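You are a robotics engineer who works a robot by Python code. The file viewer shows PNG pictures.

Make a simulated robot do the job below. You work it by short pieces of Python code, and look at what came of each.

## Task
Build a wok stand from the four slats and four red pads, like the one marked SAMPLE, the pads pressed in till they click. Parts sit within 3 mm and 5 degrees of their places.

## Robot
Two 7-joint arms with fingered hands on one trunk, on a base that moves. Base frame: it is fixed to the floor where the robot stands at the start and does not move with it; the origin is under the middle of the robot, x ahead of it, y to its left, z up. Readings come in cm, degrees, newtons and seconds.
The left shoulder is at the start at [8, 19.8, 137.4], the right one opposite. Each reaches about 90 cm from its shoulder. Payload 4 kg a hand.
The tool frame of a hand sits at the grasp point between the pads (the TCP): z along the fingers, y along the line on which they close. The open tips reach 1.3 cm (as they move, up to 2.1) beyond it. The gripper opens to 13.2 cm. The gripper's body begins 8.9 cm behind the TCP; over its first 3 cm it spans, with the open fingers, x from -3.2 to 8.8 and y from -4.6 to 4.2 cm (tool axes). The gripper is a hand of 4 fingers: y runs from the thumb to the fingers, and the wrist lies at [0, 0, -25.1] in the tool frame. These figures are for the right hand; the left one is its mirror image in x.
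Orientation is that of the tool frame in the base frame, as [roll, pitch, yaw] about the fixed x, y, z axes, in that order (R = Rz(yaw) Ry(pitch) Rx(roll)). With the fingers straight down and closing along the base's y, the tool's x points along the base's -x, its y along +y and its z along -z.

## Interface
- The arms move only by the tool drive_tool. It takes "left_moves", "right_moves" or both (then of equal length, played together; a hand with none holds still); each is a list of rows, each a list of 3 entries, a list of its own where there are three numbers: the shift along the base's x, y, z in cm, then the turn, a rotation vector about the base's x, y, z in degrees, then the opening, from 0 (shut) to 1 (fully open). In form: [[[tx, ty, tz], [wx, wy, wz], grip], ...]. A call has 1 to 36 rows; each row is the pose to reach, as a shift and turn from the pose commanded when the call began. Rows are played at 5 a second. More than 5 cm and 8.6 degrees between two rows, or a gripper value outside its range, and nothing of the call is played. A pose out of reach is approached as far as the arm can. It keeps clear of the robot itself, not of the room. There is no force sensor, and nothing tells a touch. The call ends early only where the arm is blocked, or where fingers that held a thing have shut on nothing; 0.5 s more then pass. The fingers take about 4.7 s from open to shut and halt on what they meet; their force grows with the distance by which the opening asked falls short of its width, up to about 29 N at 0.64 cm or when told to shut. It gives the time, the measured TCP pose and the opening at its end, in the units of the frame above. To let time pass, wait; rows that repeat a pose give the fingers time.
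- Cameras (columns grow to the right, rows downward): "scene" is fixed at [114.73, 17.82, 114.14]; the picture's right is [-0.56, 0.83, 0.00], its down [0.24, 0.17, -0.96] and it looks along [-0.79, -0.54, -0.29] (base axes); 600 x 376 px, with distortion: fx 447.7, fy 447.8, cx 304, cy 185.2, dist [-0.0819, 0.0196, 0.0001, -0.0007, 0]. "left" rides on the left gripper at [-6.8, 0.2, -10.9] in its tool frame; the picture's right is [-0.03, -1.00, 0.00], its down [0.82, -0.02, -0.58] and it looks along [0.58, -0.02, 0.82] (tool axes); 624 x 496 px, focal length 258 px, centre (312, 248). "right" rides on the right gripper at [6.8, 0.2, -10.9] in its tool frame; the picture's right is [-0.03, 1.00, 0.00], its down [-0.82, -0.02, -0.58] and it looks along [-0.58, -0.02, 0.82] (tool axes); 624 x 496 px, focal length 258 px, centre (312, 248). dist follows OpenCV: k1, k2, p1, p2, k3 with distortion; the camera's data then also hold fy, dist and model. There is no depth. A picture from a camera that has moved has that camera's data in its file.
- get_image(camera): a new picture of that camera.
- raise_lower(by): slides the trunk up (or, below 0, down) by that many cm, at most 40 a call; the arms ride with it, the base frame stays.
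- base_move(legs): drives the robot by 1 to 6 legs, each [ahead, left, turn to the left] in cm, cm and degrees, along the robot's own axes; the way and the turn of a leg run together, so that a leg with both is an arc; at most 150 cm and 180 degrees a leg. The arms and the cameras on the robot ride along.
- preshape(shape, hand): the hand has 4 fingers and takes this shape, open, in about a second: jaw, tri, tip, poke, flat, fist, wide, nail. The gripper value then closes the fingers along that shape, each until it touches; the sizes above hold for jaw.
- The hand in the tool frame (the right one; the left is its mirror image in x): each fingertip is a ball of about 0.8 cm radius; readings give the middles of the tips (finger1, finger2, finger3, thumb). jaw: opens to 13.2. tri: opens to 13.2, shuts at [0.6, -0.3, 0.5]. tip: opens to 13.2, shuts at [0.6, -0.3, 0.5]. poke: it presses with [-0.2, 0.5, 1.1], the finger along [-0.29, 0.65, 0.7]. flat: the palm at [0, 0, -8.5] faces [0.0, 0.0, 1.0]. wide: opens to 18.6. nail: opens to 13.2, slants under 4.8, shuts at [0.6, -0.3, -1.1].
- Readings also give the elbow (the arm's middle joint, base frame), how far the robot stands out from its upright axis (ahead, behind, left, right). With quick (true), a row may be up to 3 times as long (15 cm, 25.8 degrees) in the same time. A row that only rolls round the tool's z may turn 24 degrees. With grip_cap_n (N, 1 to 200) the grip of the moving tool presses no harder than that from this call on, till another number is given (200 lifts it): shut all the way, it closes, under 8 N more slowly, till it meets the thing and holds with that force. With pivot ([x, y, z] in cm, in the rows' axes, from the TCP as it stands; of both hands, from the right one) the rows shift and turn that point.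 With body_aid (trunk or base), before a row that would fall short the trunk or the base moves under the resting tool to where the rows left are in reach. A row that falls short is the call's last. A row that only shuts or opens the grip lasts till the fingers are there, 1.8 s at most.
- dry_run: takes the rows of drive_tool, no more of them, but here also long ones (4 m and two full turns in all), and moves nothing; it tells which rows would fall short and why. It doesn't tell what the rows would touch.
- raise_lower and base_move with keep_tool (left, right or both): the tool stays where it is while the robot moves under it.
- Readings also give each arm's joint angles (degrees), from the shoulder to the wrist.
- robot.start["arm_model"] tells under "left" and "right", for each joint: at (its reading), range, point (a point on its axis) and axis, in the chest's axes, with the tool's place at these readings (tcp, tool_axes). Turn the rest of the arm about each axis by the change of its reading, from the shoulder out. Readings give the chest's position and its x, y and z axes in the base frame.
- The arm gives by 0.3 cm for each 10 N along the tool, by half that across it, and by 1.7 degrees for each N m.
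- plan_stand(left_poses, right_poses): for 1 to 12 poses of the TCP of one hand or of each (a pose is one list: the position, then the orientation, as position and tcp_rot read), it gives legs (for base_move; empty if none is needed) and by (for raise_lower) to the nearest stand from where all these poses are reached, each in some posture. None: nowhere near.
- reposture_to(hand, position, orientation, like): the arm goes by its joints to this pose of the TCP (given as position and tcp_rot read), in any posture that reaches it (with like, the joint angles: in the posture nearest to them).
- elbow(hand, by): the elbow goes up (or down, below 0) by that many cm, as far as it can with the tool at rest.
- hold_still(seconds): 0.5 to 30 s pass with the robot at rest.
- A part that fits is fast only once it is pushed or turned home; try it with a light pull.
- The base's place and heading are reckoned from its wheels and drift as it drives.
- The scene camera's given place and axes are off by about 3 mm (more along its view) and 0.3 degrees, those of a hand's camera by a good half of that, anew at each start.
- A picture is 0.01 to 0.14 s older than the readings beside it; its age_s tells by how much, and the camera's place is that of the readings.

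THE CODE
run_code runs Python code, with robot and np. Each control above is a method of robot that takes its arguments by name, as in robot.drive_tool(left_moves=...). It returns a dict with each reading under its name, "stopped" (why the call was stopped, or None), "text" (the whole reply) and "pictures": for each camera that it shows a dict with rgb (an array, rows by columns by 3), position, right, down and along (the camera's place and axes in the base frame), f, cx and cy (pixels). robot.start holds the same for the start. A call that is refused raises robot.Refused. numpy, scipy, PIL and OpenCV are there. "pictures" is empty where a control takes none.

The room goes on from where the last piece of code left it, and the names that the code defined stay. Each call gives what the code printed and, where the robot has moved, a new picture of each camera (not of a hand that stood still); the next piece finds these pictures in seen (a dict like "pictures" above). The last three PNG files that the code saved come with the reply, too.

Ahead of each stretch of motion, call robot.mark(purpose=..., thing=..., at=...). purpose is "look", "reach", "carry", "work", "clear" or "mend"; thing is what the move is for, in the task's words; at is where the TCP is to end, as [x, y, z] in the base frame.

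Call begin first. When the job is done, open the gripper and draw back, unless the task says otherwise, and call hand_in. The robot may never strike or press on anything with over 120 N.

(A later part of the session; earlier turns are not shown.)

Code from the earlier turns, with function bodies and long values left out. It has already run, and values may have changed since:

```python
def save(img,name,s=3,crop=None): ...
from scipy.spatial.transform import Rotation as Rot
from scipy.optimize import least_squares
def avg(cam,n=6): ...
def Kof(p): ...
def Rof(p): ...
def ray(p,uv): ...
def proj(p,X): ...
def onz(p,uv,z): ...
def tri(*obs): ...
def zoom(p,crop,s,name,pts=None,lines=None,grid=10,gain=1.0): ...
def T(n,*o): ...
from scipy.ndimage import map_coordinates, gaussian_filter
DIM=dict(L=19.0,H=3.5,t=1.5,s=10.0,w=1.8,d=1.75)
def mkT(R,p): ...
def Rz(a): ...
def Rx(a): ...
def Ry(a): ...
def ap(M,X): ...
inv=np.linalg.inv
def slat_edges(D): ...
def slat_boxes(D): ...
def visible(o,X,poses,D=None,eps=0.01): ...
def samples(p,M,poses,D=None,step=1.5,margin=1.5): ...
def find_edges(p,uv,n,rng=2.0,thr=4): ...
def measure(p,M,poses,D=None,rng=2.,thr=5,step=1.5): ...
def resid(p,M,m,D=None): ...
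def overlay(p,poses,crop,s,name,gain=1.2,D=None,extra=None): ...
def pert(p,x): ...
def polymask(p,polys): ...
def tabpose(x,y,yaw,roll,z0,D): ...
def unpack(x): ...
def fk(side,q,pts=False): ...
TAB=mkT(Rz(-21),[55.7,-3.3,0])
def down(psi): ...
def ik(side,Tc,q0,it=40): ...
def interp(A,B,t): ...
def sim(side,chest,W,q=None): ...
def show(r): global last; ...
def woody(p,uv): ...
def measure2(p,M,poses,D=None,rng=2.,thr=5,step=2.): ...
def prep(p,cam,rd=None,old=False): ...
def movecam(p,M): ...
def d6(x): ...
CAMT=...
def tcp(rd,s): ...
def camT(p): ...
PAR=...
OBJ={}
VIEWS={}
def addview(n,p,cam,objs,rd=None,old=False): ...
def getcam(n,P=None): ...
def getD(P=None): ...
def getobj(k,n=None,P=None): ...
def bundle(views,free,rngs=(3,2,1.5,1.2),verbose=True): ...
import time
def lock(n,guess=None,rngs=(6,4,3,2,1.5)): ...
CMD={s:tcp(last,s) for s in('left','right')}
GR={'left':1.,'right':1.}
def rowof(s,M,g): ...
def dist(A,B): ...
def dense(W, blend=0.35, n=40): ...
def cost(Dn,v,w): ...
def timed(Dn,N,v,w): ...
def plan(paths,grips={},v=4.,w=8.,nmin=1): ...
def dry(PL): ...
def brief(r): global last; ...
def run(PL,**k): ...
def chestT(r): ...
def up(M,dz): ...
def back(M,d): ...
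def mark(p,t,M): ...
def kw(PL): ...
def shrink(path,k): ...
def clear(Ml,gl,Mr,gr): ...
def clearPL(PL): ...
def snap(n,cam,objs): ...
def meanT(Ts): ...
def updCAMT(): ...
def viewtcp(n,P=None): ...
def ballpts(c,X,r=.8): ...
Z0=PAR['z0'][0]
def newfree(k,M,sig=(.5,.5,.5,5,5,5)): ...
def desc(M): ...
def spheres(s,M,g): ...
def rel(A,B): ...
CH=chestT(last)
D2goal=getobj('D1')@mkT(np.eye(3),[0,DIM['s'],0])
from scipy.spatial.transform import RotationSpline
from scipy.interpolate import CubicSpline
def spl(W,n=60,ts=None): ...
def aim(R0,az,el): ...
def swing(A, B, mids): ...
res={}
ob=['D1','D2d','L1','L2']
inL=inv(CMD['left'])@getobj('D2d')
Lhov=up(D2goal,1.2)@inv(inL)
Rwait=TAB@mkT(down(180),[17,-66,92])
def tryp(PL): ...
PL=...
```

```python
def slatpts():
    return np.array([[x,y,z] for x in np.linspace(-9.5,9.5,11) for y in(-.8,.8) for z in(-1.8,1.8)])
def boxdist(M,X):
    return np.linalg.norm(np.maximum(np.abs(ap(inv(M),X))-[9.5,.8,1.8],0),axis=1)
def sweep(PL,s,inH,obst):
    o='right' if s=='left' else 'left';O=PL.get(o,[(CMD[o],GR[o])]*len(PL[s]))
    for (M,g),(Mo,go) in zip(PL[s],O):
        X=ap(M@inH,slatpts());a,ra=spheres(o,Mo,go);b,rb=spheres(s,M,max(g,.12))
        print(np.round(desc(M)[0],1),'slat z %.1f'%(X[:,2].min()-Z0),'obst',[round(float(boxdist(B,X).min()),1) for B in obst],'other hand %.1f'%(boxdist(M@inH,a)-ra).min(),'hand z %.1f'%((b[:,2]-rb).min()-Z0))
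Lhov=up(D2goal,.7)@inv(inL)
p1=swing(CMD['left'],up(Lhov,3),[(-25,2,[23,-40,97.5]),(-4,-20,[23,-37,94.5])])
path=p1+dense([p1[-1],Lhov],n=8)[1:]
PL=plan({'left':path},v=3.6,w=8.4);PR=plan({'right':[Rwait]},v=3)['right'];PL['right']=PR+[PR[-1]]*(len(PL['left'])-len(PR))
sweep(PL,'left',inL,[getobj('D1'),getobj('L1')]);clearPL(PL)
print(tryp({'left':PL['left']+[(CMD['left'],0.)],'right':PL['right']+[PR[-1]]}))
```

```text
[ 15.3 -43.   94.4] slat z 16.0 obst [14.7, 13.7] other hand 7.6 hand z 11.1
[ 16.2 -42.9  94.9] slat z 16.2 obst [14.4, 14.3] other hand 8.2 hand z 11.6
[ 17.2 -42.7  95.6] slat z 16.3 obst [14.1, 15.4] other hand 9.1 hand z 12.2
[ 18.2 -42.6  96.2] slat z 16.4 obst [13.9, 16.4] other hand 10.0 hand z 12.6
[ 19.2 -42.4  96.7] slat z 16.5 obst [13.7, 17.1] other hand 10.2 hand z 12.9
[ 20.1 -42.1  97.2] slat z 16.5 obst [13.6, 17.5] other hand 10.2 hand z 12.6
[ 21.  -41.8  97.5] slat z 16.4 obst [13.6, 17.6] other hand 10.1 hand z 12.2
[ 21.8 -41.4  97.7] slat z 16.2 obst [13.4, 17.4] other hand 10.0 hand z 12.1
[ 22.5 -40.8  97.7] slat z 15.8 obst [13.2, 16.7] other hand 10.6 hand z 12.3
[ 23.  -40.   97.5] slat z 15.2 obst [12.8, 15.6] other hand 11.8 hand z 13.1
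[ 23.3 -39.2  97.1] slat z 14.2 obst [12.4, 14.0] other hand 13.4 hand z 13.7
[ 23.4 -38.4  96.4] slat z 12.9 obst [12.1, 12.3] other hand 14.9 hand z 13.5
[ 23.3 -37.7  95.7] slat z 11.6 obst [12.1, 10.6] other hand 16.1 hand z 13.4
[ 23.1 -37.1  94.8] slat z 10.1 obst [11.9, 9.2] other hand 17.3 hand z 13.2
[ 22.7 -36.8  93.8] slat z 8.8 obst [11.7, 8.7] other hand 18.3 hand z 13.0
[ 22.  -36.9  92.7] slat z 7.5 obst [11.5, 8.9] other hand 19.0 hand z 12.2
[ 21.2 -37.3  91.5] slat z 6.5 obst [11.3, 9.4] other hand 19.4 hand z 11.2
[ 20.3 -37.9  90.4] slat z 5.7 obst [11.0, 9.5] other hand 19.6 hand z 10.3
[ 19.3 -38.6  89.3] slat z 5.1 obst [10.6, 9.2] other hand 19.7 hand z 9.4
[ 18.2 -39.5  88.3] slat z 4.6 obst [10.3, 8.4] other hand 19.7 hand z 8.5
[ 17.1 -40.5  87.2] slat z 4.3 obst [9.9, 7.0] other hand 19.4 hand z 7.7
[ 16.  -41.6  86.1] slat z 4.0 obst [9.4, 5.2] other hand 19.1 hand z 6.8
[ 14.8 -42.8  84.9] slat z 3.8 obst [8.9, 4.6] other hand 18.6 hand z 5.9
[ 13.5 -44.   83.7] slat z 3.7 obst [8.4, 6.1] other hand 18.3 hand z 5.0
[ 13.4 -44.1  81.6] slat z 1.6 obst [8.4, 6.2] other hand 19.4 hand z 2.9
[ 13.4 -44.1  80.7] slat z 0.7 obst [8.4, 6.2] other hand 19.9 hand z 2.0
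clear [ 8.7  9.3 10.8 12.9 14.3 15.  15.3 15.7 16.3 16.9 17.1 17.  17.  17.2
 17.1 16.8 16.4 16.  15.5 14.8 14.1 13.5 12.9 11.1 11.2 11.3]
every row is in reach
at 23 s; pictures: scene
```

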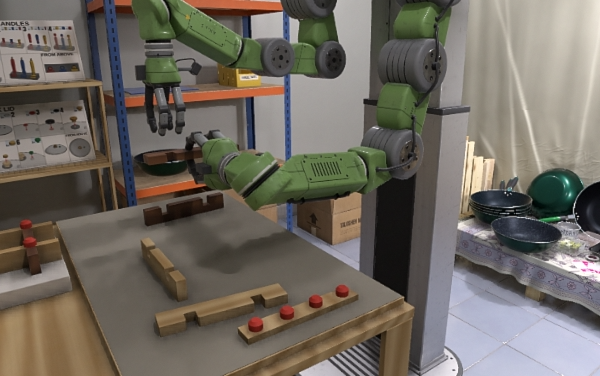

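```python
PL['left']=PL['left'][:-2]+[(up(Lhov,d),0.) for d in(1.5,.5,0)];PL['right'].append(PR[-1])
t=tryp(PL);print(t)
if t=='every row is in reach':
    mark('carry','the dark slat',D2goal@inv(inL));r=run(PL)
def look(tag,ob,free,cams=('right','left','scene'),rngs=(7,5,4,3,2,1.5,1.2)):
    vs=[]
    for c in cams: n=c[0].upper()+tag;snap(n,c,ob);vs.append(n)
    bundle(vs,free,rngs=rngs)
    for c in cams:
        if c!='scene': CMD[c]=viewtcp(c[0].upper()+tag)
    return vs
def ov(n,crop,s,f,gain=1.6,**k): overlay(getcam(n),[getobj(k_) for k_ in VIEWS[n][1]],crop,s,f,gain=gain,**k)
newfree('D2e',tcp(last,'left')@inL)
look('8',['D1','D2e','L1','L2'],['D2e'])
print('in hand',rel(CMD['left'],getobj('D2e')),'rel D1',rel(getobj('D1'),getobj('D2e')))
ov('L8',(200,0,624,400),3,'a.png');ov('R8',(300,0,624,300),4,'b.png')
```

```text
every row is in reach
t 31.2 stopped None chest z 127.7
left tab [ 13.3  -44.17  80.83] err [-0.17 -0.04  0.12] [ 0.45  0.11 -0.38] open 1.04 q [-32.0, -9.8, 74.8, 29.1, 38.5, -115.1, -16.8] tips [[-1.86, 1.45, 0.5], [1.8, 1.4, 0.49], [1.85, -1.22, 0.53], [-1.78, -1.17, 0.49]]
right tab [ 17.18 -66.1   91.89] err [ 0.13 -0.16 -0.11] [-0.22 -0.02 -0.  ] open 3.85 q [8.2, -13.6, 78.4, 50.1, 115.5, 153.0, 17.3] tips [[1.8, 2.81, 0.5], [-1.83, 2.79, 0.49], [-1.73, -2.7, 0.58], [1.8, -2.84, 0.49]]
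D2e [-0.008, -0.14, 0.018, 0.295, -0.161, -0.397] +- [0.   0.   0.01 0.12 0.04 0.02]
vR8 [0.019, -0.017, 0.013, -0.026, -0.035, -0.096] +- [0.01 0.02 0.02 0.03 0.03 0.03]
vL8 [-0.093, -0.041, -0.079, 0.049, -0.042, 0.102] +- [0.01 0.01 0.   0.02 0.01 0.01]
n 2520 med 0.09248801160607617
in hand ([0.944, 0.068, 0.822], [-178.92, 0.06, 0.37]) rel D1 ([-0.163, 9.741, 0.829], [0.69, 0.08, -0.78])
at 31 s; pictures: scene, right, left, a.png, b.png
```

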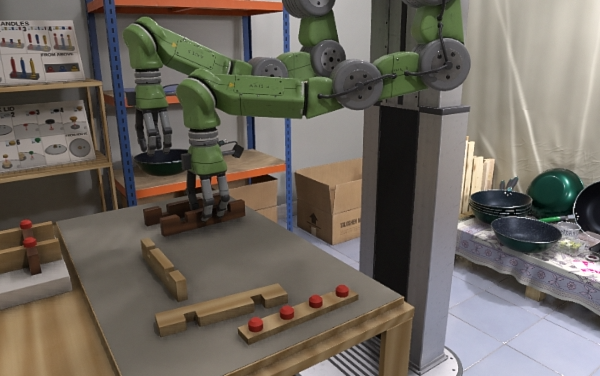

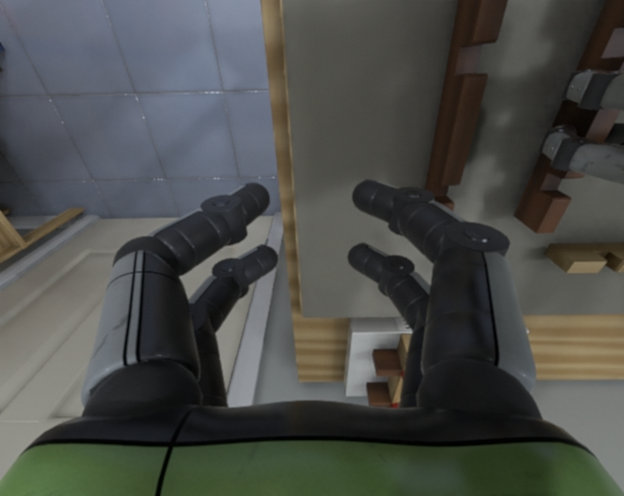

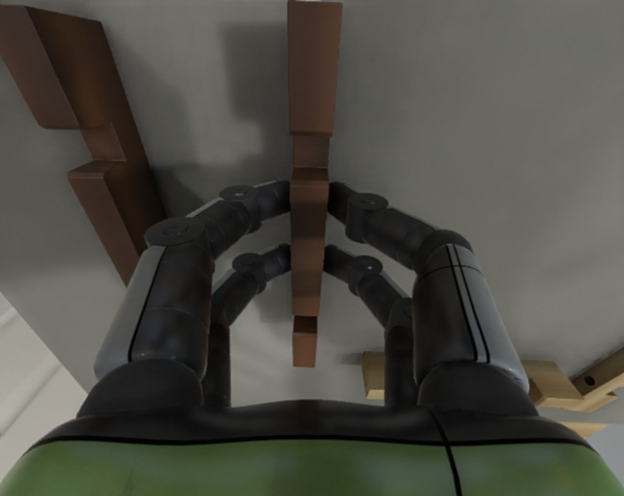

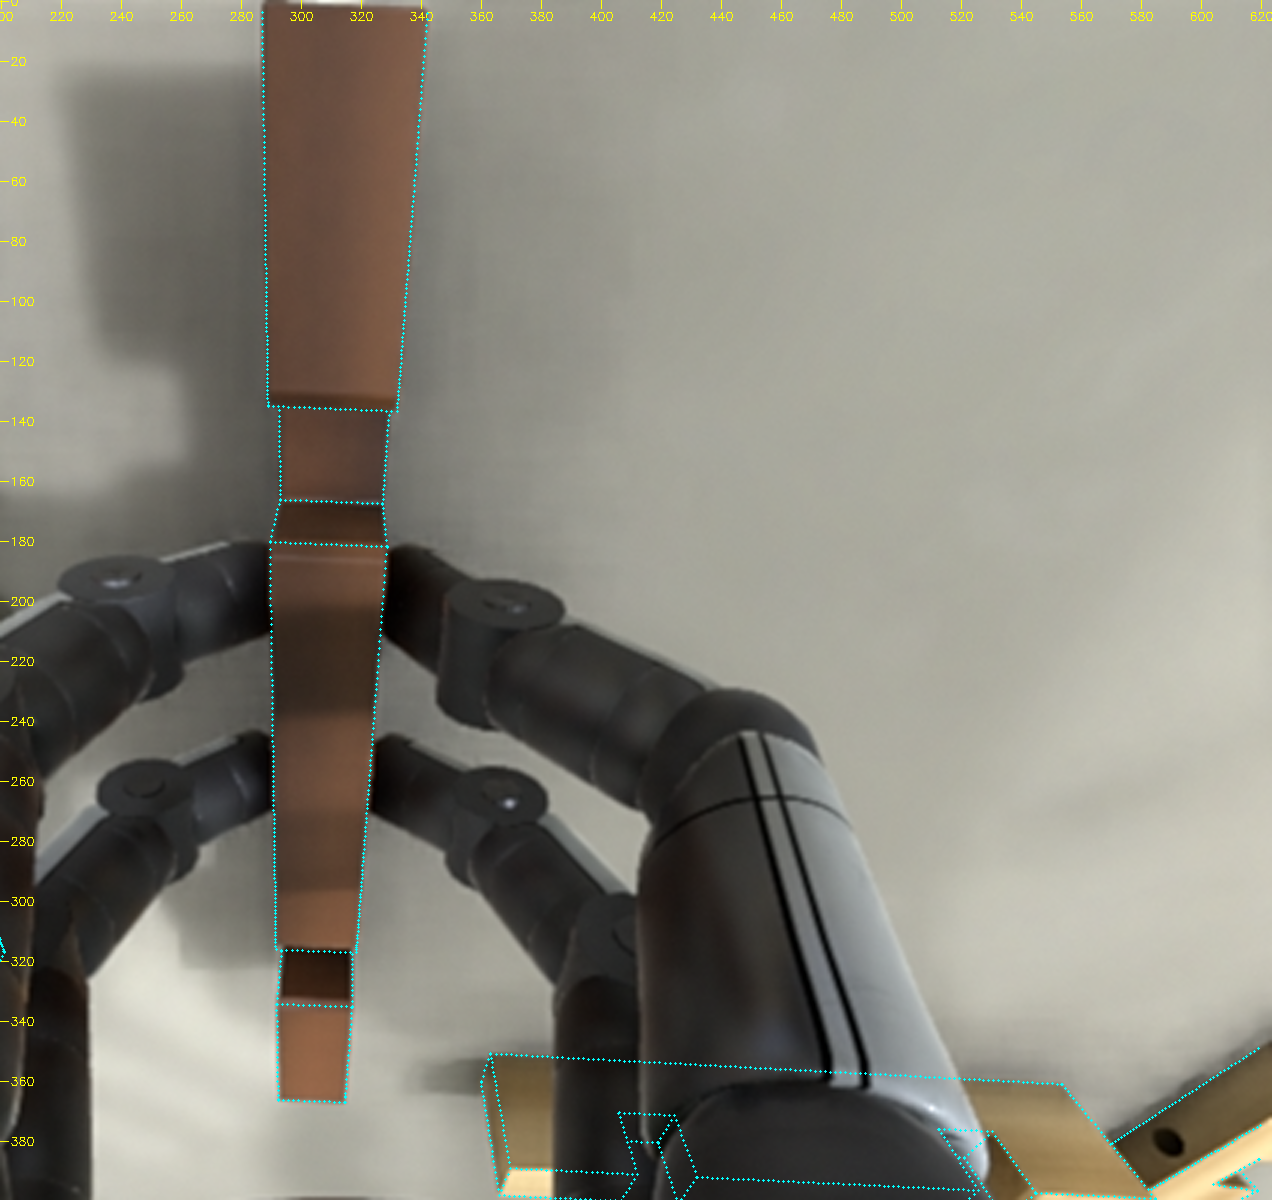

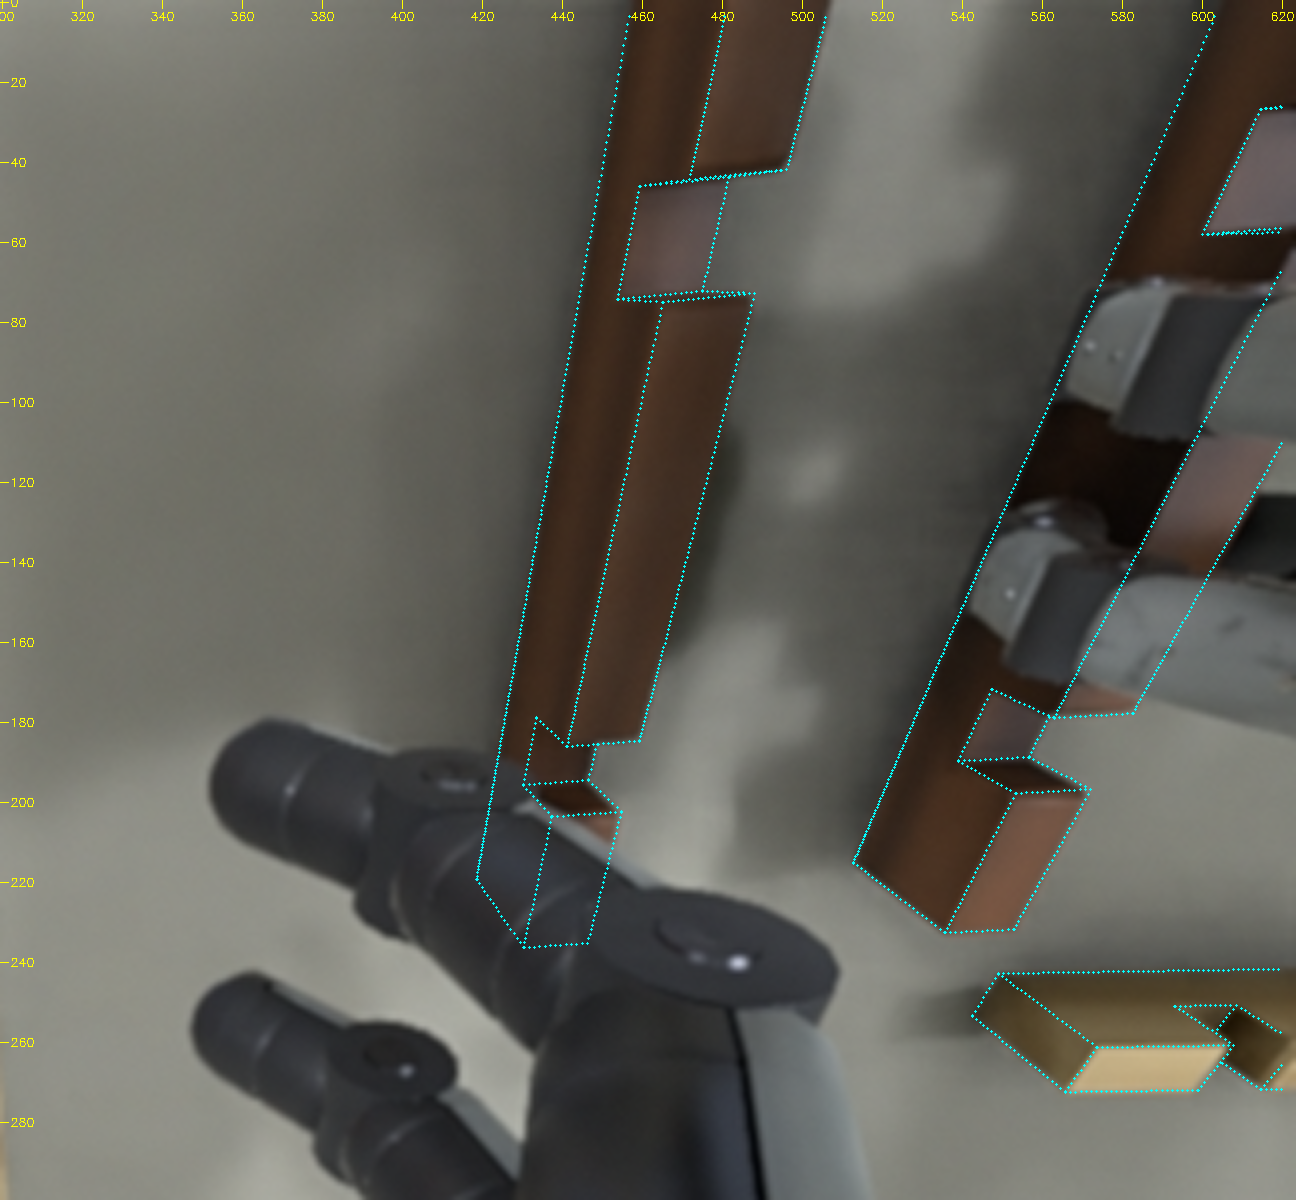

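```python
CHF=.12
def slat_edges(D):
    L,H,t,s,w,d=[D[k] for k in 'LHtswd'];c=CHF
    pr=[(-L/2,-H/2),(L/2,-H/2),(L/2,H/2)]
    for m in(s/2,-s/2): pr+=[(m+w/2+c,H/2),(m+w/2,H/2-c),(m+w/2,H/2-d),(m-w/2,H/2-d),(m-w/2,H/2-c),(m-w/2-c,H/2)]
    pr.append((-L/2,H/2));E=[];n=len(pr)
    for i in range(n):
        a,b=pr[i],pr[(i+1)%n]
        for y in(-t/2,t/2): E.append([[a[0],y,a[1]],[b[0],y,b[1]]])
        E.append([[a[0],-t/2,a[1]],[a[0],t/2,a[1]]])
    return np.array(E)
def slat_boxes(D):
    L,H,t,s,w,d=[D[k] for k in 'LHtswd'];c=CHF
    B=[([-L/2,-t/2,-H/2],[L/2,t/2,H/2-d])]
    for a,b,ca,cb in[(-L/2,-s/2-w/2,0,c),(-s/2+w/2,s/2-w/2,c,c),(s/2+w/2,L/2,c,0)]:
        B.append(([a,-t/2,-H/2],[b,t/2,H/2-c]));B.append(([a+ca,-t/2,-H/2],[b-cb,t/2,H/2]))
    return [(np.array(a),np.array(b)) for a,b in B]
from scipy.spatial import cKDTree
def measure2(p,M,poses,D=None,rng=2.,thr=4,step=2.):
    m=measure(p,M,poses,D,rng,thr,step)
    if m is None or len(m['I'])==0: return None
    ok=woody(p,m['q']+2*m['n'])|woody(p,m['q']-2*m['n'])
    if rng<=2:
        E=slat_edges(D);I,Tt=samples(p,M,poses,D,step=.7,margin=.1)
        uv=proj(p,ap(M,E[I,0]*(1-Tt[:,None])+E[I,1]*Tt[:,None]))
        tg=proj(p,ap(M,E[:,1]))-proj(p,ap(M,E[:,0]));tg/=np.linalg.norm(tg,axis=1)[:,None]+1e-9
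        u0=proj(p,ap(M,E[m['I'],0]*(1-m['T'][:,None])+E[m['I'],1]*m['T'][:,None]))
        for j,nb in enumerate(cKDTree(uv).query_ball_point(u0,2.4)):
            nb=np.array(nb,int)
            if len(nb) and((np.abs(tg[I[nb]]@m['n'][j])<.5)&(np.abs((uv[nb]-u0[j])@m['n'][j])>.35)).any(): ok[j]=False
    m={k:v[ok] for k,v in m.items()}
    if len(m['I'])==0: return None
    cnt=np.bincount(m['I'],minlength=48)[m['I']]
    m['w']=m['w']*np.sqrt(np.minimum(1,8/cnt))
    return m
t=time.time()
bundle(list(VIEWS),['scene','left','right','odo','dim','z0']+list(OBJ),rngs=(1.5,1.2));print(time.time()-t)
updCAMT();print(CAMT['left'][:3,3],CAMT['right'][:3,3])
print('rel D1',rel(getobj('D1'),getobj('D2e')))
for vs in(['L8'],['R8']):
    keep={k:v.copy() for k,v in PAR.items()};bundle(vs,['D2e'],rngs=(1.5,1.2),verbose=False);print(vs,rel(getobj('D1'),getobj('D2e')));PAR.update(keep)
```

```text
scene [0.252, -0.184, 0.119, -0.111, -0.176, 0.278] +- [0.12 0.04 0.12 0.02 0.07 0.03]
left [0.073, -0.049, -0.079, -0.004, 0.128, -0.144] +- [0.02 0.04 0.03 0.04 0.03 0.03]
right [0.107, -0.094, -0.062, 0.095, -0.098, -0.136] +- [0.04 0.04 0.04 0.04 0.04 0.04]
odo [0.005, -0.261, -0.276] +- [0.08 0.08 0.07]
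dim [18.904, 3.555, 1.57, 9.962, 1.712, 1.81] +- [0.02 0.   0.   0.01 0.   0.  ]
z0 [77.399] +- [0.03]
D1 [50.405, -59.032, -17.625] +- [0.04 0.03 0.04]
D2 [56.326, -51.819, -20.018] +- [0.04 0.03 0.05]
L1 [72.34, -40.285, 68.918] +- [0.04 0.03 0.04]
L2 [74.635, -23.913, -29.013] +- [0.05 0.04 0.06]
D2a [0.032, -0.076, 0.367, -0.945, -0.317, 0.029] +- [0.04 0.03 0.03 0.16 0.06 0.05]
D2b [0.058, 0.066, 0.115, 0.723, 0.421, -0.532] +- [0.04 0.03 0.03 0.17 0.06 0.04]
D2c [0.004, 0.069, 0.119, 0.372, -0.045, -0.285] +- [0.04 0.03 0.03 0.12 0.06 0.04]
D2d [0.025, 0.096, 0.17, 0.085, -0.194, 0.465] +- [0.04 0.03 0.03 0.11 0.06 0.03]
D2e [0.032, -0.064, 0.067, 0.458, -0.067, -0.287] +- [0.04 0.02 0.03 0.12 0.04 0.04]
vR0 [0.018, 0.024, 0.013, 0.044, -0.045, -0.002] +- [0.07 0.07 0.06 0.06 0.06 0.06]
vL0 [0.033, -0.022, 0.045, -0.015, -0.093, -0.04] +- [0.07 0.08 0.07 0.09 0.07 0.08]
vR1 [0.132, 0.048, -0.076, 0.068, 0.064, -0.064] +- [0.05 0.06 0.06 0.07 0.06 0.05]
vL1 [-0.124, -0.04, -0.023, -0.006, 0.106, 0.019] +- [0.04 0.06 0.05 0.06 0.04 0.04]
vR2 [-0.053, 0.008, -0.041, 0.043, 0.007, 0.024] +- [0.03 0.04 0.02 0.07 0.04 0.03]
vL2v [0.025, -0.073, 0.038, -0.063, 0.023, 0.038] +- [0.03 0.05 0.03 0.05 0.05 0.05]
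vR3 [-0.092, 0.156, 0.053, 0.047, 0.066, -0.042] +- [0.03 0.03 0.02 0.06 0.04 0.03]
vL3 [0.008, 0.045, -0.043, -0.066, 0.042, 0.031] +- [0.03 0.03 0.03 0.05 0.05 0.04]
vR4 [0.149, -0.004, 0.07, -0.021, -0.004, 0.043] +- [0.03 0.02 0.03 0.06 0.05 0.03]
vL4 [0.027, -0.089, 0.071, 0.059, -0.004, -0.03] +- [0.03 0.04 0.03 0.05 0.06 0.05]
vR5 [0.031, -0.054, 0.028, -0.003, -0.009, 0.025] +- [0.03 0.03 0.02 0.05 0.04 0.03]
vL5 [-0.024, -0.011, -0.003, -0.033, -0.051, -0.059] +- [0.03 0.03 0.03 0.06 0.05 0.04]
vR6 [0.028, -0.056, 0.03, 0.064, -0.022, -0.01] +- [0.02 0.02 0.02 0.04 0.03 0.03]
vL6 [0.009, 0.008, -0.024, 0.046, 0.039, -0.026] +- [0.02 0.02 0.02 0.04 0.04 0.04]
vR7 [-0.032, 0.029, 0.002, -0.105, 0.013, 0.004] +- [0.02 0.02 0.02 0.04 0.03 0.03]
vL7 [0.002, 0.033, 0.052, -0.024, -0.045, -0.02] +- [0.02 0.02 0.02 0.04 0.04 0.04]
vR8 [-0.012, 0.005, -0.039, -0.011, -0.031, -0.005] +- [0.02 0.02 0.02 0.04 0.04 0.04]
vL8 [-0.003, -0.022, -0.04, 0.022, 0.013, 0.042] +- [0.03 0.02 0.02 0.04 0.04 0.04]
n 16531 med 0.07240242622755846
21.53304433822632
[ -6.86   0.16 -11.03] [  6.85   0.23 -10.99]
rel D1 ([-0.173, 9.725, 0.823], [0.86, 0.18, -0.68])
['L8'] ([-0.198, 9.715, 0.871], [0.56, 0.47, -0.71])
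['R8'] ([-0.158, 9.813, 0.732], [1.09, -0.2, -0.94])
at 31 s; pictures: none, as the robot has not moved
```

```python
Z0=PAR['z0'][0]
CMD['left']=viewtcp('L8');CMD['right']=viewtcp('R8')
D2goal=getobj('D1')@mkT(np.eye(3),[0,DIM['s'],0])
inL=inv(CMD['left'])@getobj('D2e')
r=run(plan({'left':[up(D2goal,.15)@inv(inL)]},v=1))
newfree('D2f',CMD['left']@inL)
look('9',['D1','D2f','L1','L2'],['D2f'],rngs=(4,3,2,1.5,1.2))
print('in hand',rel(CMD['left'],getobj('D2f')),'rel D1',rel(getobj('D1'),getobj('D2f')))
```

```text
t 32.3 stopped None chest z 127.7
left tab [ 13.31 -43.89  80.15] err [-0.07  0.11  0.1 ] [-0.16 -0.21 -0.09] open 1.04 q [-31.2, -10.5, 74.1, 30.1, 38.1, -113.2, -18.1] tips [[-1.86, 1.45, 0.5], [1.8, 1.4, 0.49], [1.85, -1.22, 0.53], [-1.78, -1.17, 0.49]]
right tab [ 17.15 -66.09  91.9 ] err [ 0.13 -0.11 -0.01] [-0.15  0.02  0.03] open 3.85 q [8.3, -13.6, 78.4, 50.1, 115.5, 153.1, 17.3] tips [[1.8, 2.81, 0.5], [-1.83, 2.79, 0.49], [-1.73, -2.7, 0.58], [1.8, -2.84, 0.49]]
D2f [0.04, 0.07, 0.091, 0.088, -0.267, -0.2] +- [0.   0.   0.01 0.13 0.04 0.02]
vR9 [0.014, 0.023, -0.014, -0.013, -0.017, -0.038] +- [0.01 0.02 0.02 0.03 0.03 0.03]
vL9 [-0.053, -0.015, -0.16, 0.082, -0.05, 0.053] +- [0.01 0.01 0.   0.02 0.01 0.01]
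n 2384 med 0.08022059420777107
in hand ([1.028, 0.057, 0.745], [-178.6, 0.04, 0.32]) rel D1 ([0.04, 10.033, 0.241], [0.09, -0.27, -0.2])
at 32 s; pictures: scene, left
```

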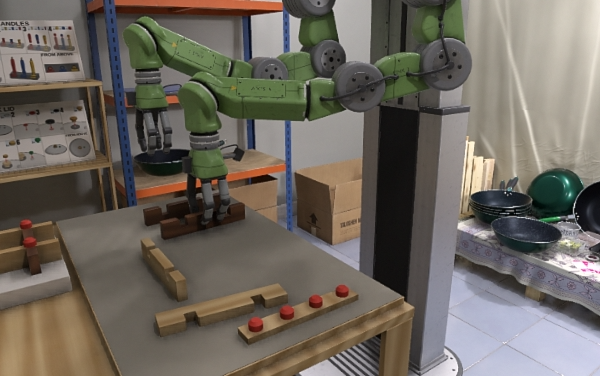

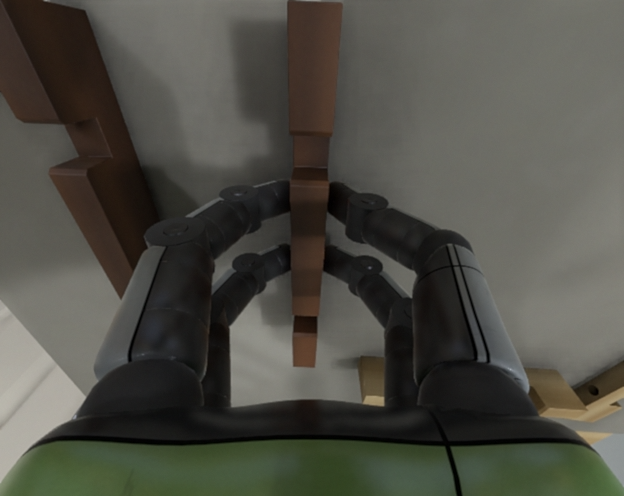

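```python
inL=inv(CMD['left'])@getobj('D2f')
r=run(plan({'left':[up(D2goal,-.05)@inv(inL)]},v=1))
newfree('D2g',D2goal)
look('10',['D1','D2g','L1','L2'],['D2g'],rngs=(3,2,1.5,1.2))
print('in hand',rel(CMD['left'],getobj('D2g')),'rel D1',rel(getobj('D1'),getobj('D2g')))
```

```text
t 33.1 stopped None chest z 127.7
left tab [ 13.46 -44.05  79.96] err [ 0.02 -0.09  0.09] [-0.28  0.14  0.4 ] open 1.04 q [-30.9, -10.2, 73.8, 29.8, 38.5, -112.9, -18.0] tips [[-1.86, 1.45, 0.5], [1.8, 1.4, 0.49], [1.85, -1.22, 0.53], [-1.78, -1.17, 0.49]]
right tab [ 17.15 -66.09  91.89] err [ 0.1  -0.14 -0.03] [-0.14  0.03 -0.01] open 3.85 q [8.3, -13.6, 78.4, 50.1, 115.5, 153.0, 17.3] tips [[1.8, 2.81, 0.5], [-1.83, 2.79, 0.49], [-1.73, -2.7, 0.58], [1.8, -2.84, 0.49]]
D2g [0.089, 0.034, 0.031, 0.153, 0.123, 0.226] +- [0.01 0.01 0.01 0.13 0.04 0.02]
vR10 [0.014, 0.031, -0.017, 0.005, -0.011, -0.037] +- [0.01 0.02 0.02 0.03 0.03 0.03]
vL10 [-0.137, -0.076, 0.007, 0.048, 0.082, 0.065] +- [0.01 0.01 0.01 0.03 0.02 0.01]
n 2232 med 0.08451056649669217
in hand ([0.967, 0.057, 0.697], [-178.17, 0.02, 0.51]) rel D1 ([0.089, 9.997, 0.031], [0.15, 0.12, 0.23])
at 33 s; pictures: scene
```

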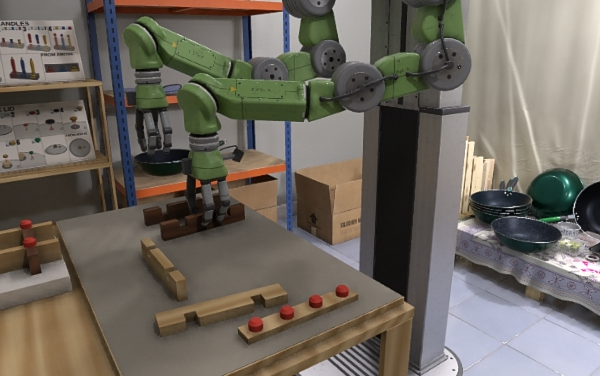

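```python
mark('clear','the dark slat',up(CMD['left'],4))
C=CMD['left']
PL={'left':[(C,.15),(C,.22),(up(C,.8),.26),(up(C,2.5),.3),(up(C,4),.33)]}
r=run(PL)
M=getobj('D2g');PAR['D2p']=np.array([M[0,3],M[1,3],np.degrees(np.arctan2(M[1,0],M[0,0]))]);OBJ['D2p']=('tab',0)
look('11',['D1','D2p','L1','L2'],['D2p'],rngs=(5,3,2,1.5,1.2))
print('rel D1',rel(getobj('D1'),getobj('D2p')))
```

```text
t 35.6 stopped None chest z 127.7
left tab [ 13.42 -43.8   83.87] err [-0.09  0.18 -0.03] [-0.04 -0.05 -0.01] open 4.36 q [-30.9, -11.8, 80.4, 29.2, 42.0, -119.4, -14.4] tips [[-1.8, 3.08, 0.5], [1.77, 2.99, 0.51], [1.82, -2.97, 0.55], [-1.78, -3.01, 0.42]]
right tab [ 17.17 -66.1   91.89] err [ 0.1  -0.15 -0.02] [-0.15  0.01 -0.01] open 3.85 q [8.3, -13.5, 78.4, 50.1, 115.5, 153.0, 17.3] tips [[1.8, 2.81, 0.5], [-1.83, 2.79, 0.49], [-1.73, -2.7, 0.58], [1.8, -2.84, 0.49]]
D2p [53.495, -49.53, -17.531] +- [0.   0.   0.02]
vR11 [0.01, -0.005, -0.053, -0.048, -0.049, -0.032] +- [0.01 0.02 0.01 0.03 0.03 0.03]
vL11 [0.058, -0.119, -0.059, 0.039, -0.017, 0.12] +- [0.01 0.01 0.   0.03 0.01 0.01]
n 2259 med 0.07555505508749268
rel D1 ([0.068, 9.992, 0.0], [0.0, 0.0, 0.09])
at 36 s; pictures: scene, left
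```

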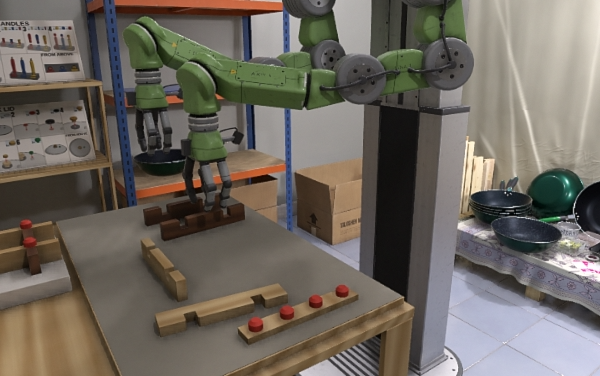

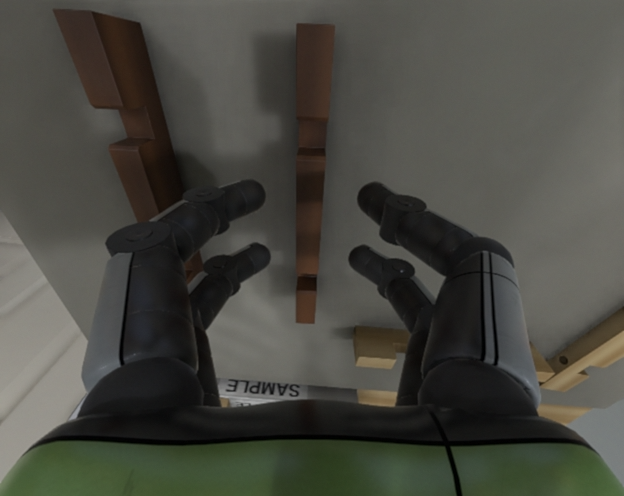

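```python
g=ap(getobj('L2'),[-5.1,0,0]);G_L2=mkT(down(PAR['L2'][2]),[g[0],g[1],Z0+1.45])@mkT(np.eye(3),[0,-.1,0])
mid=TAB@mkT(down(-2),[16,-28,86])
PL=plan({'left':spl([CMD['left'],mid,up(G_L2,5)])},{'left':.36},v=4.3)
t=tryp(PL);print(t,len(PL['left']))
if t=='every row is in reach':
    mark('reach','the flat light slat',G_L2);r=run(PL)
    look('12',['D1','D2p','L1','L2'],[],cams=('left','scene'),rngs=(5,3,2,1.5,1.2))
    ov('L12',(0,0,624,400),2.5,'a.png')
```

```text
every row is in reach 10
t 38.0 stopped None chest z 127.67
left tab [ 20.11 -11.74  83.89] err [ 0.05 -0.12  0.04] [ 0.13 -0.18 -0.09] open 4.72 q [11.0, -6.3, 69.5, 38.3, 44.7, -126.5, -64.3] tips [[-1.77, 3.07, 0.48], [1.73, 3.12, 0.49], [1.81, -3.06, 0.5], [-1.8, -3.1, 0.49]]
right tab [ 17.06 -65.93  91.84] err [ 0.11  0.03 -0.09] [-0.11  0.04  0.01] open 3.85 q [8.3, -14.8, 81.9, 46.7, 118.0, 150.1, 19.8] tips [[1.8, 2.81, 0.5], [-1.83, 2.79, 0.49], [-1.73, -2.7, 0.58], [1.8, -2.84, 0.49]]
vL12 [-0.037, -0.128, 0.019, 0.155, -0.027, -0.029] +- [0.01 0.02 0.01 0.04 0.03 0.01]
n 1051 med 0.10260841254739146
at 38 s; pictures: scene, left, a.png
```

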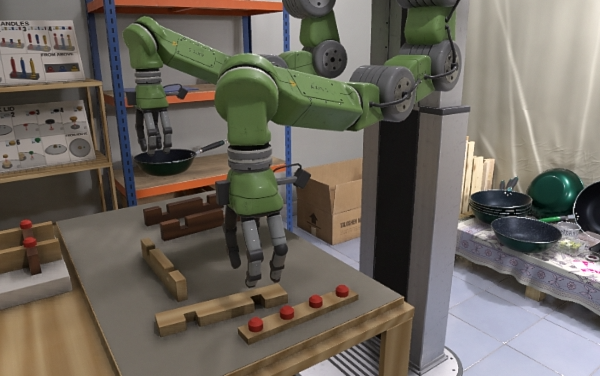

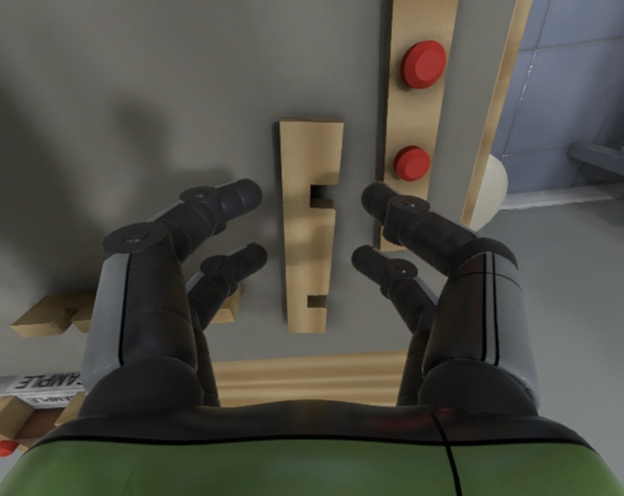

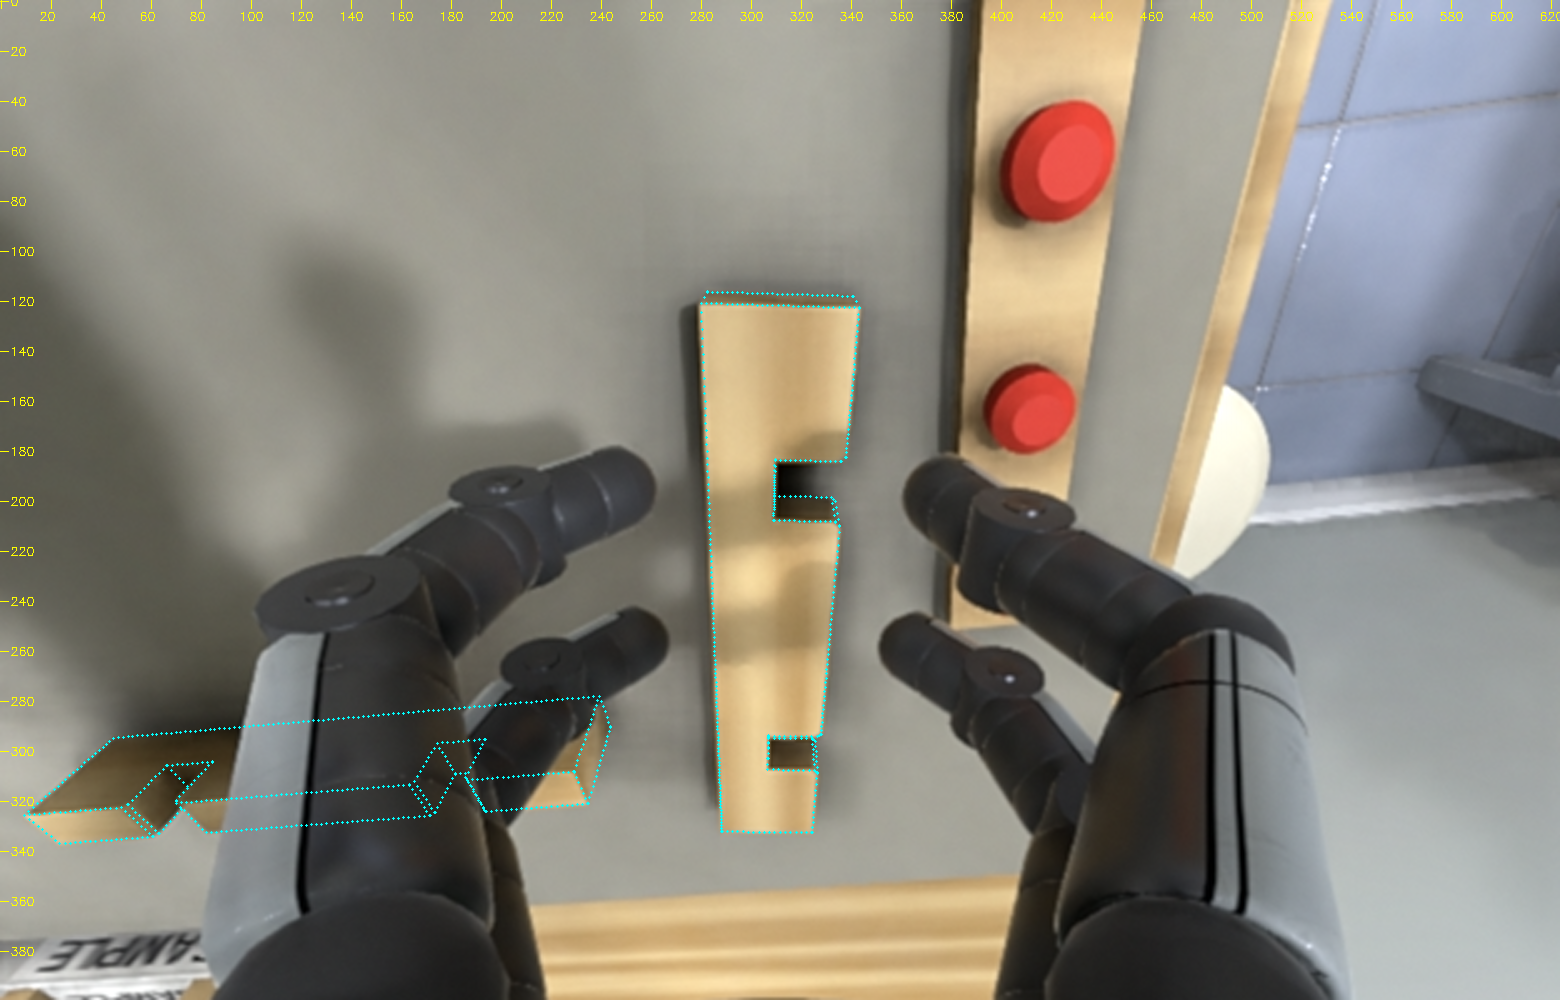

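```python
PD=np.array([1.03,.85,.68,1.25]) # R, h1, r2, h2
def padpts(pd,ci,a):
    r=np.array([pd[0],pd[0],pd[2]])[ci];z=np.array([0,pd[1],pd[3]])[ci]
    return np.c_[r*np.cos(a),r*np.sin(a),z]
def col(p,uv): return np.stack([map_coordinates(p['spl'][k],[uv[:,1],uv[:,0]],order=3,prefilter=False,mode='nearest') for k in range(3)],-1)
def reddish(p,uv): c=col(p,uv);return (c[:,0]>1.9*c[:,1])&(c[:,0]>30)
def padsamp(p,M,pd,n=48):
    a=np.tile(np.linspace(0,2*np.pi,n,endpoint=False),3);ci=np.repeat([0,1,2],n)
    X=padpts(pd,ci,a);v=ap(inv(M),p['position'])-X;rad=np.c_[np.cos(a),np.sin(a),0*a]
    nc=rad*(pd[3]-pd[1])+[0,0,pd[0]-pd[2]]
    ok=np.where(ci==0,(v*rad).sum(1)>0,np.where(ci==1,(v*nc).sum(1)>0,True))&((ap(M,X)-p['position'])@p['along']>1)
    uv=proj(p,ap(M,X));h,w=p['rgb'].shape[:2];ok&=(uv[:,0]>3)&(uv[:,0]<w-4)&(uv[:,1]>3)&(uv[:,1]<h-4)
    return ci[ok],a[ok]
def padmeas(p,M,pd,rng):
    ci,a=padsamp(p,M,pd)
    if len(a)<3: return None
    uv=proj(p,ap(M,padpts(pd,ci,a)));tg=proj(p,ap(M,padpts(pd,ci,a+1e-3)))-uv;tg/=np.linalg.norm(tg,axis=1)[:,None];n=np.c_[-tg[:,1],tg[:,0]]
    q,g,ok=find_edges(p,uv,n,rng,2.5);ok&=reddish(p,q+1.8*n)|reddish(p,q-1.8*n)
    if ok.sum()<3: return None
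    return dict(ci=ci[ok],a=a[ok],q=q[ok],n=n[ok],w=np.clip(g[ok]/12,.3,1)*.6)
def padres(p,M,pd,m): return ((proj(p,ap(M,padpts(pd,m['ci'],m['a'])))-m['q'])*m['n']).sum(1)*m['w']/.3
def padline(p,M,pd=None):
    pd=PD if pd is None else pd;ci,a=padsamp(p,M,pd,90);return ap(M,padpts(pd,ci,a))
c=getcam('S0')
x=np.r_[np.array([onz(c,uv,79.65)[:2] for uv in[(255.2,319),(286.6,307.5),(315.3,296.6),(341.8,286.3)]]).ravel(),78.4,PD]
cs=[getcam(n) for n in('S0','L12')]
for rng in(5,4,3,2,1.5,1.2):
    ms=[(c,i,padmeas(c,mkT(np.eye(3),[x[2*i],x[2*i+1],x[8]]),x[9:],rng if c['cam']!='scene' else min(rng,2))) for c in cs for i in range(4)];ms=[m for m in ms if m[2]]
    r=least_squares(lambda x:np.concatenate([padres(c,mkT(np.eye(3),[x[2*i],x[2*i+1],x[8]]),x[9:],m) for c,i,m in ms]),x,loss='cauchy');x=r.x
PD=x[9:].copy();PADS=[mkT(np.eye(3),[x[2*i],x[2*i+1],x[8]]) for i in range(4)]
print(PD,x[8]-Z0,[desc(M)[0] for M in PADS])
print('pads in grasp frame',[ap(inv(G_L2),M[:3,3]) for M in PADS])
print('holder edge',[ap(inv(G_L2),onz(cs[1],uv,x[8])) for uv in[(386.5,120),(383,175),(440,120)]])
overlay(cs[0],[],(230,275,365,350),10,'a.png',extra=np.vstack([padline(cs[0],M) for M in PADS]))
overlay(cs[1],[],(370,25,470,195),7,'b.png',extra=np.vstack([padline(cs[1],M) for M in PADS]))
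```

```text
[0.99 0.84 0.6  1.27] 1.027813777636382 [[23.718, -5.352, 78.427], [18.737, -5.328, 78.427], [13.754, -5.319, 78.427], [8.77, -5.317, 78.427]]
pads in grasp frame [array([ 2.78, -6.75,  0.42]), array([-2.16, -6.08,  0.42]), array([-7.09, -5.39,  0.42]), array([-12.03,  -4.7 ,   0.42])]
holder edge [array([-4.48, -4.23,  0.42]), array([-1.23, -4.64,  0.42]), array([-4.56, -7.32,  0.42])]
at 38 s; pictures: a.png, b.png
```

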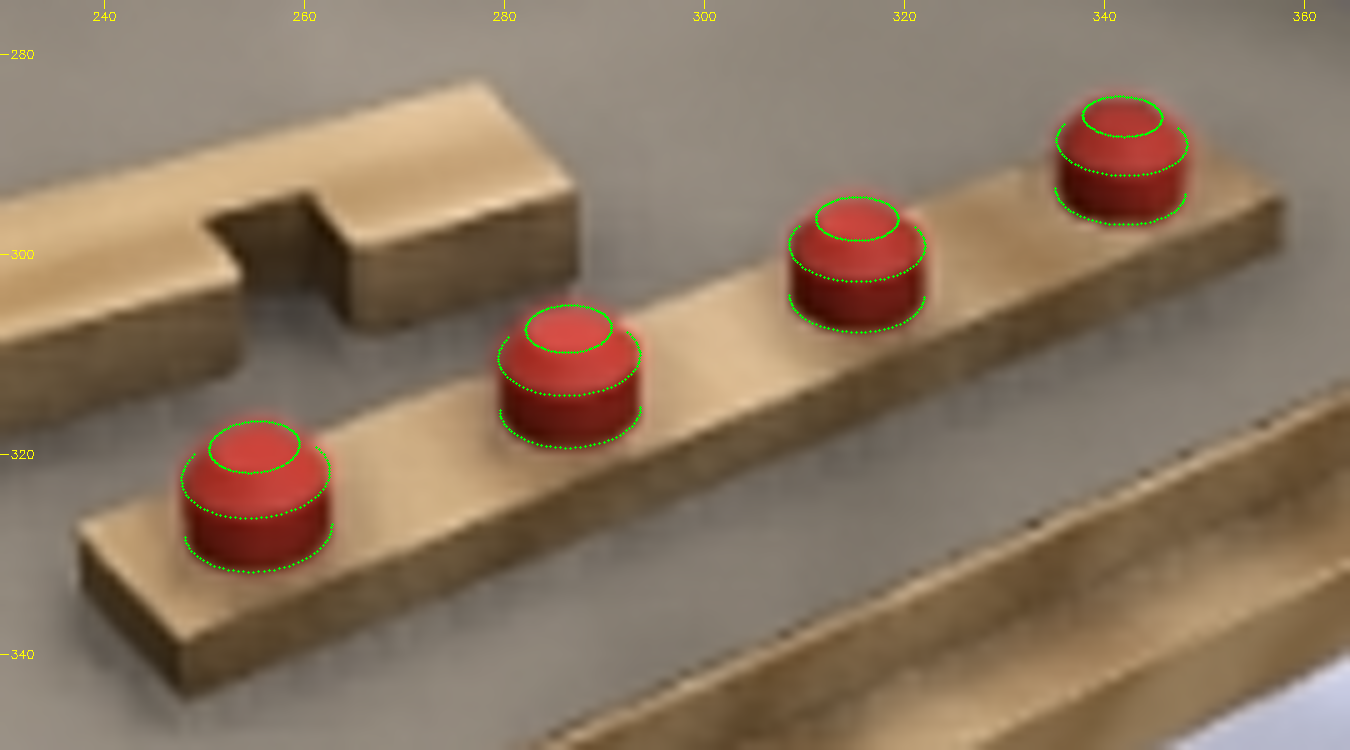

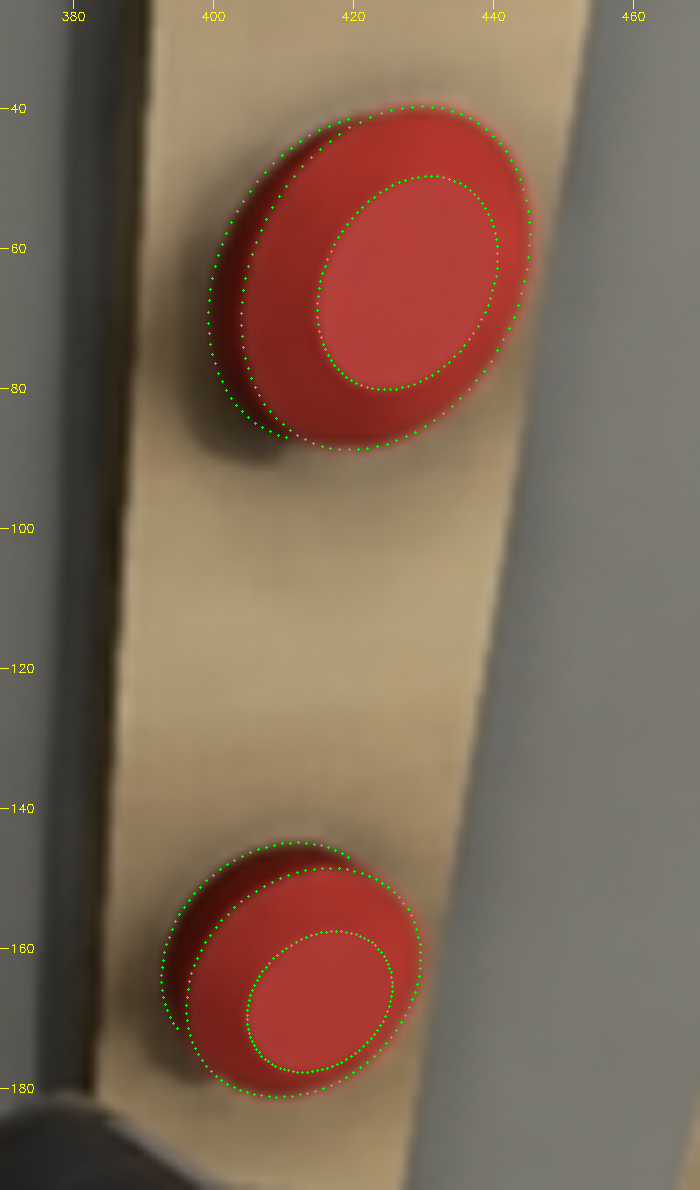

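```python
PL=plan({'left':[G_L2]},v=1.8);PL['left']+=[(G_L2,0.)]
r=run(PL,grip_cap_n=16)
newfree('L2a',getobj('L2'))
look('13',['D1','D2p','L1','L2a'],['L2a'],cams=('left','scene'),rngs=(6,4,3,2,1.5,1.2))
inL=inv(CMD['left'])@getobj('L2a');print(rel(CMD['left'],getobj('L2a')))
# hand-over: slat notches down, long axis along u
HO=TAB@mkT(Rx(180),[18,-44,91])
GRt=mkT(Rz(180),[1.0,0,-(DIM['H']/2-.8)])@mkT(np.eye(3),[0,-.1,0])
Lt=HO@inv(inL);Rt=HO@GRt;print(desc(Lt),desc(Rt))
CMD['right']=tcp(last,'right')
m1=interp(up(CMD['left'],4),Lt,.45);m1[2,3]=89.5
path=dense([CMD['left'],up(CMD['left'],3)],n=6)[:-1]+spl([up(CMD['left'],3),m1,Lt])
PL=plan({'left':path,'right':[TAB@mkT(down(180),[20,-58,97]),back(Rt,5)]},v=4,w=8.4)
print(tryp(PL));sweep(PL,'left',inL,[getobj('D2p'),getobj('L1')]);clearPL(PL);print(clear(Lt,.27,Rt,.24))
```

```text
t 40.9 stopped None chest z 127.67
left tab [ 20.09 -11.6   79.01] err [0.08 0.02 0.16] [ 0.09 -0.05 -0.09] open 3.27 q [11.1, -4.3, 61.4, 38.7, 39.6, -117.6, -69.6] tips [[-1.75, 2.34, 0.52], [1.83, 2.38, 0.37], [1.75, -2.18, 0.53], [-1.77, -2.33, 0.34]]
right tab [ 17.07 -65.93  91.84] err [ 0.12  0.03 -0.09] [-0.11  0.04  0.01] open 3.85 q [8.3, -14.8, 81.9, 46.7, 118.0, 150.1, 19.8] tips [[1.8, 2.81, 0.5], [-1.83, 2.79, 0.49], [-1.73, -2.7, 0.58], [1.8, -2.84, 0.49]]
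L2a [0.045, -0.073, 0.056, -0.704, 0.564, 0.505] +- [0.01 0.01 0.01 0.24 0.04 0.05]
vL13 [-0.124, -0.054, -0.103, 0.021, -0.196, 0.118] +- [0.01 0.02 0.01 0.04 0.03 0.03]
n 1100 med 0.08537093722610582
([5.054, 0.018, 0.606], [89.3, -0.46, 0.28])
([12.941, -43.435, 91.013], [90.7, 0.27, 0.47]) ([19.0, -44.1, 91.978], [-180.0, 0.0, -180.0])
every row is in reach
[ 20.1 -11.7  80.1] slat z 1.2 obst [28.2, 4.1] other hand 47.7 hand z 1.3
[ 19.9 -12.5  82.4] slat z 3.5 obst [27.3, 3.2] other hand 45.2 hand z 3.6
[ 19.3 -15.4  84.2] slat z 5.1 obst [24.4, 2.3] other hand 40.7 hand z 5.1
[ 18.6 -18.2  85.9] slat z 6.5 obst [21.8, 3.3] other hand 36.2 hand z 6.6
[ 18.  -21.   87.4] slat z 7.9 obst [19.6, 4.6] other hand 31.7 hand z 8.0
[ 17.4 -23.9  88.7] slat z 9.1 obst [17.6, 5.8] other hand 27.0 hand z 9.1
[ 16.7 -26.7  89.7] slat z 10.0 obst [15.9, 6.8] other hand 22.3 hand z 10.0
[ 16.1 -29.6  90.4] slat z 10.7 obst [14.5, 7.5] other hand 17.8 hand z 10.6
[ 15.4 -32.4  90.9] slat z 11.1 obst [12.3, 8.0] other hand 13.5 hand z 10.2
[ 14.8 -35.2  91.1] slat z 11.4 obst [10.4, 8.2] other hand 9.4 hand z 9.7
[ 14.2 -38.1  91.1] slat z 11.6 obst [8.9, 8.4] other hand 5.5 hand z 9.0
[ 13.5 -40.9  91.1] slat z 11.7 obst [8.2, 8.8] other hand 2.9 hand z 8.3
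[ 13.1 -42.7  91. ] slat z 11.8 obst [8.2, 9.4] other hand 2.8 hand z 7.9
[ 12.9 -43.4  91. ] slat z 11.8 obst [8.2, 9.7] other hand 3.3 hand z 7.7
clear [42.1 40.8 36.8 32.9 29.1 25.1 21.1 17.1 13.2  9.4  6.1  2.9  1.6  1.2]
0.37591837731220323
at 41 s; pictures: scene, left
```

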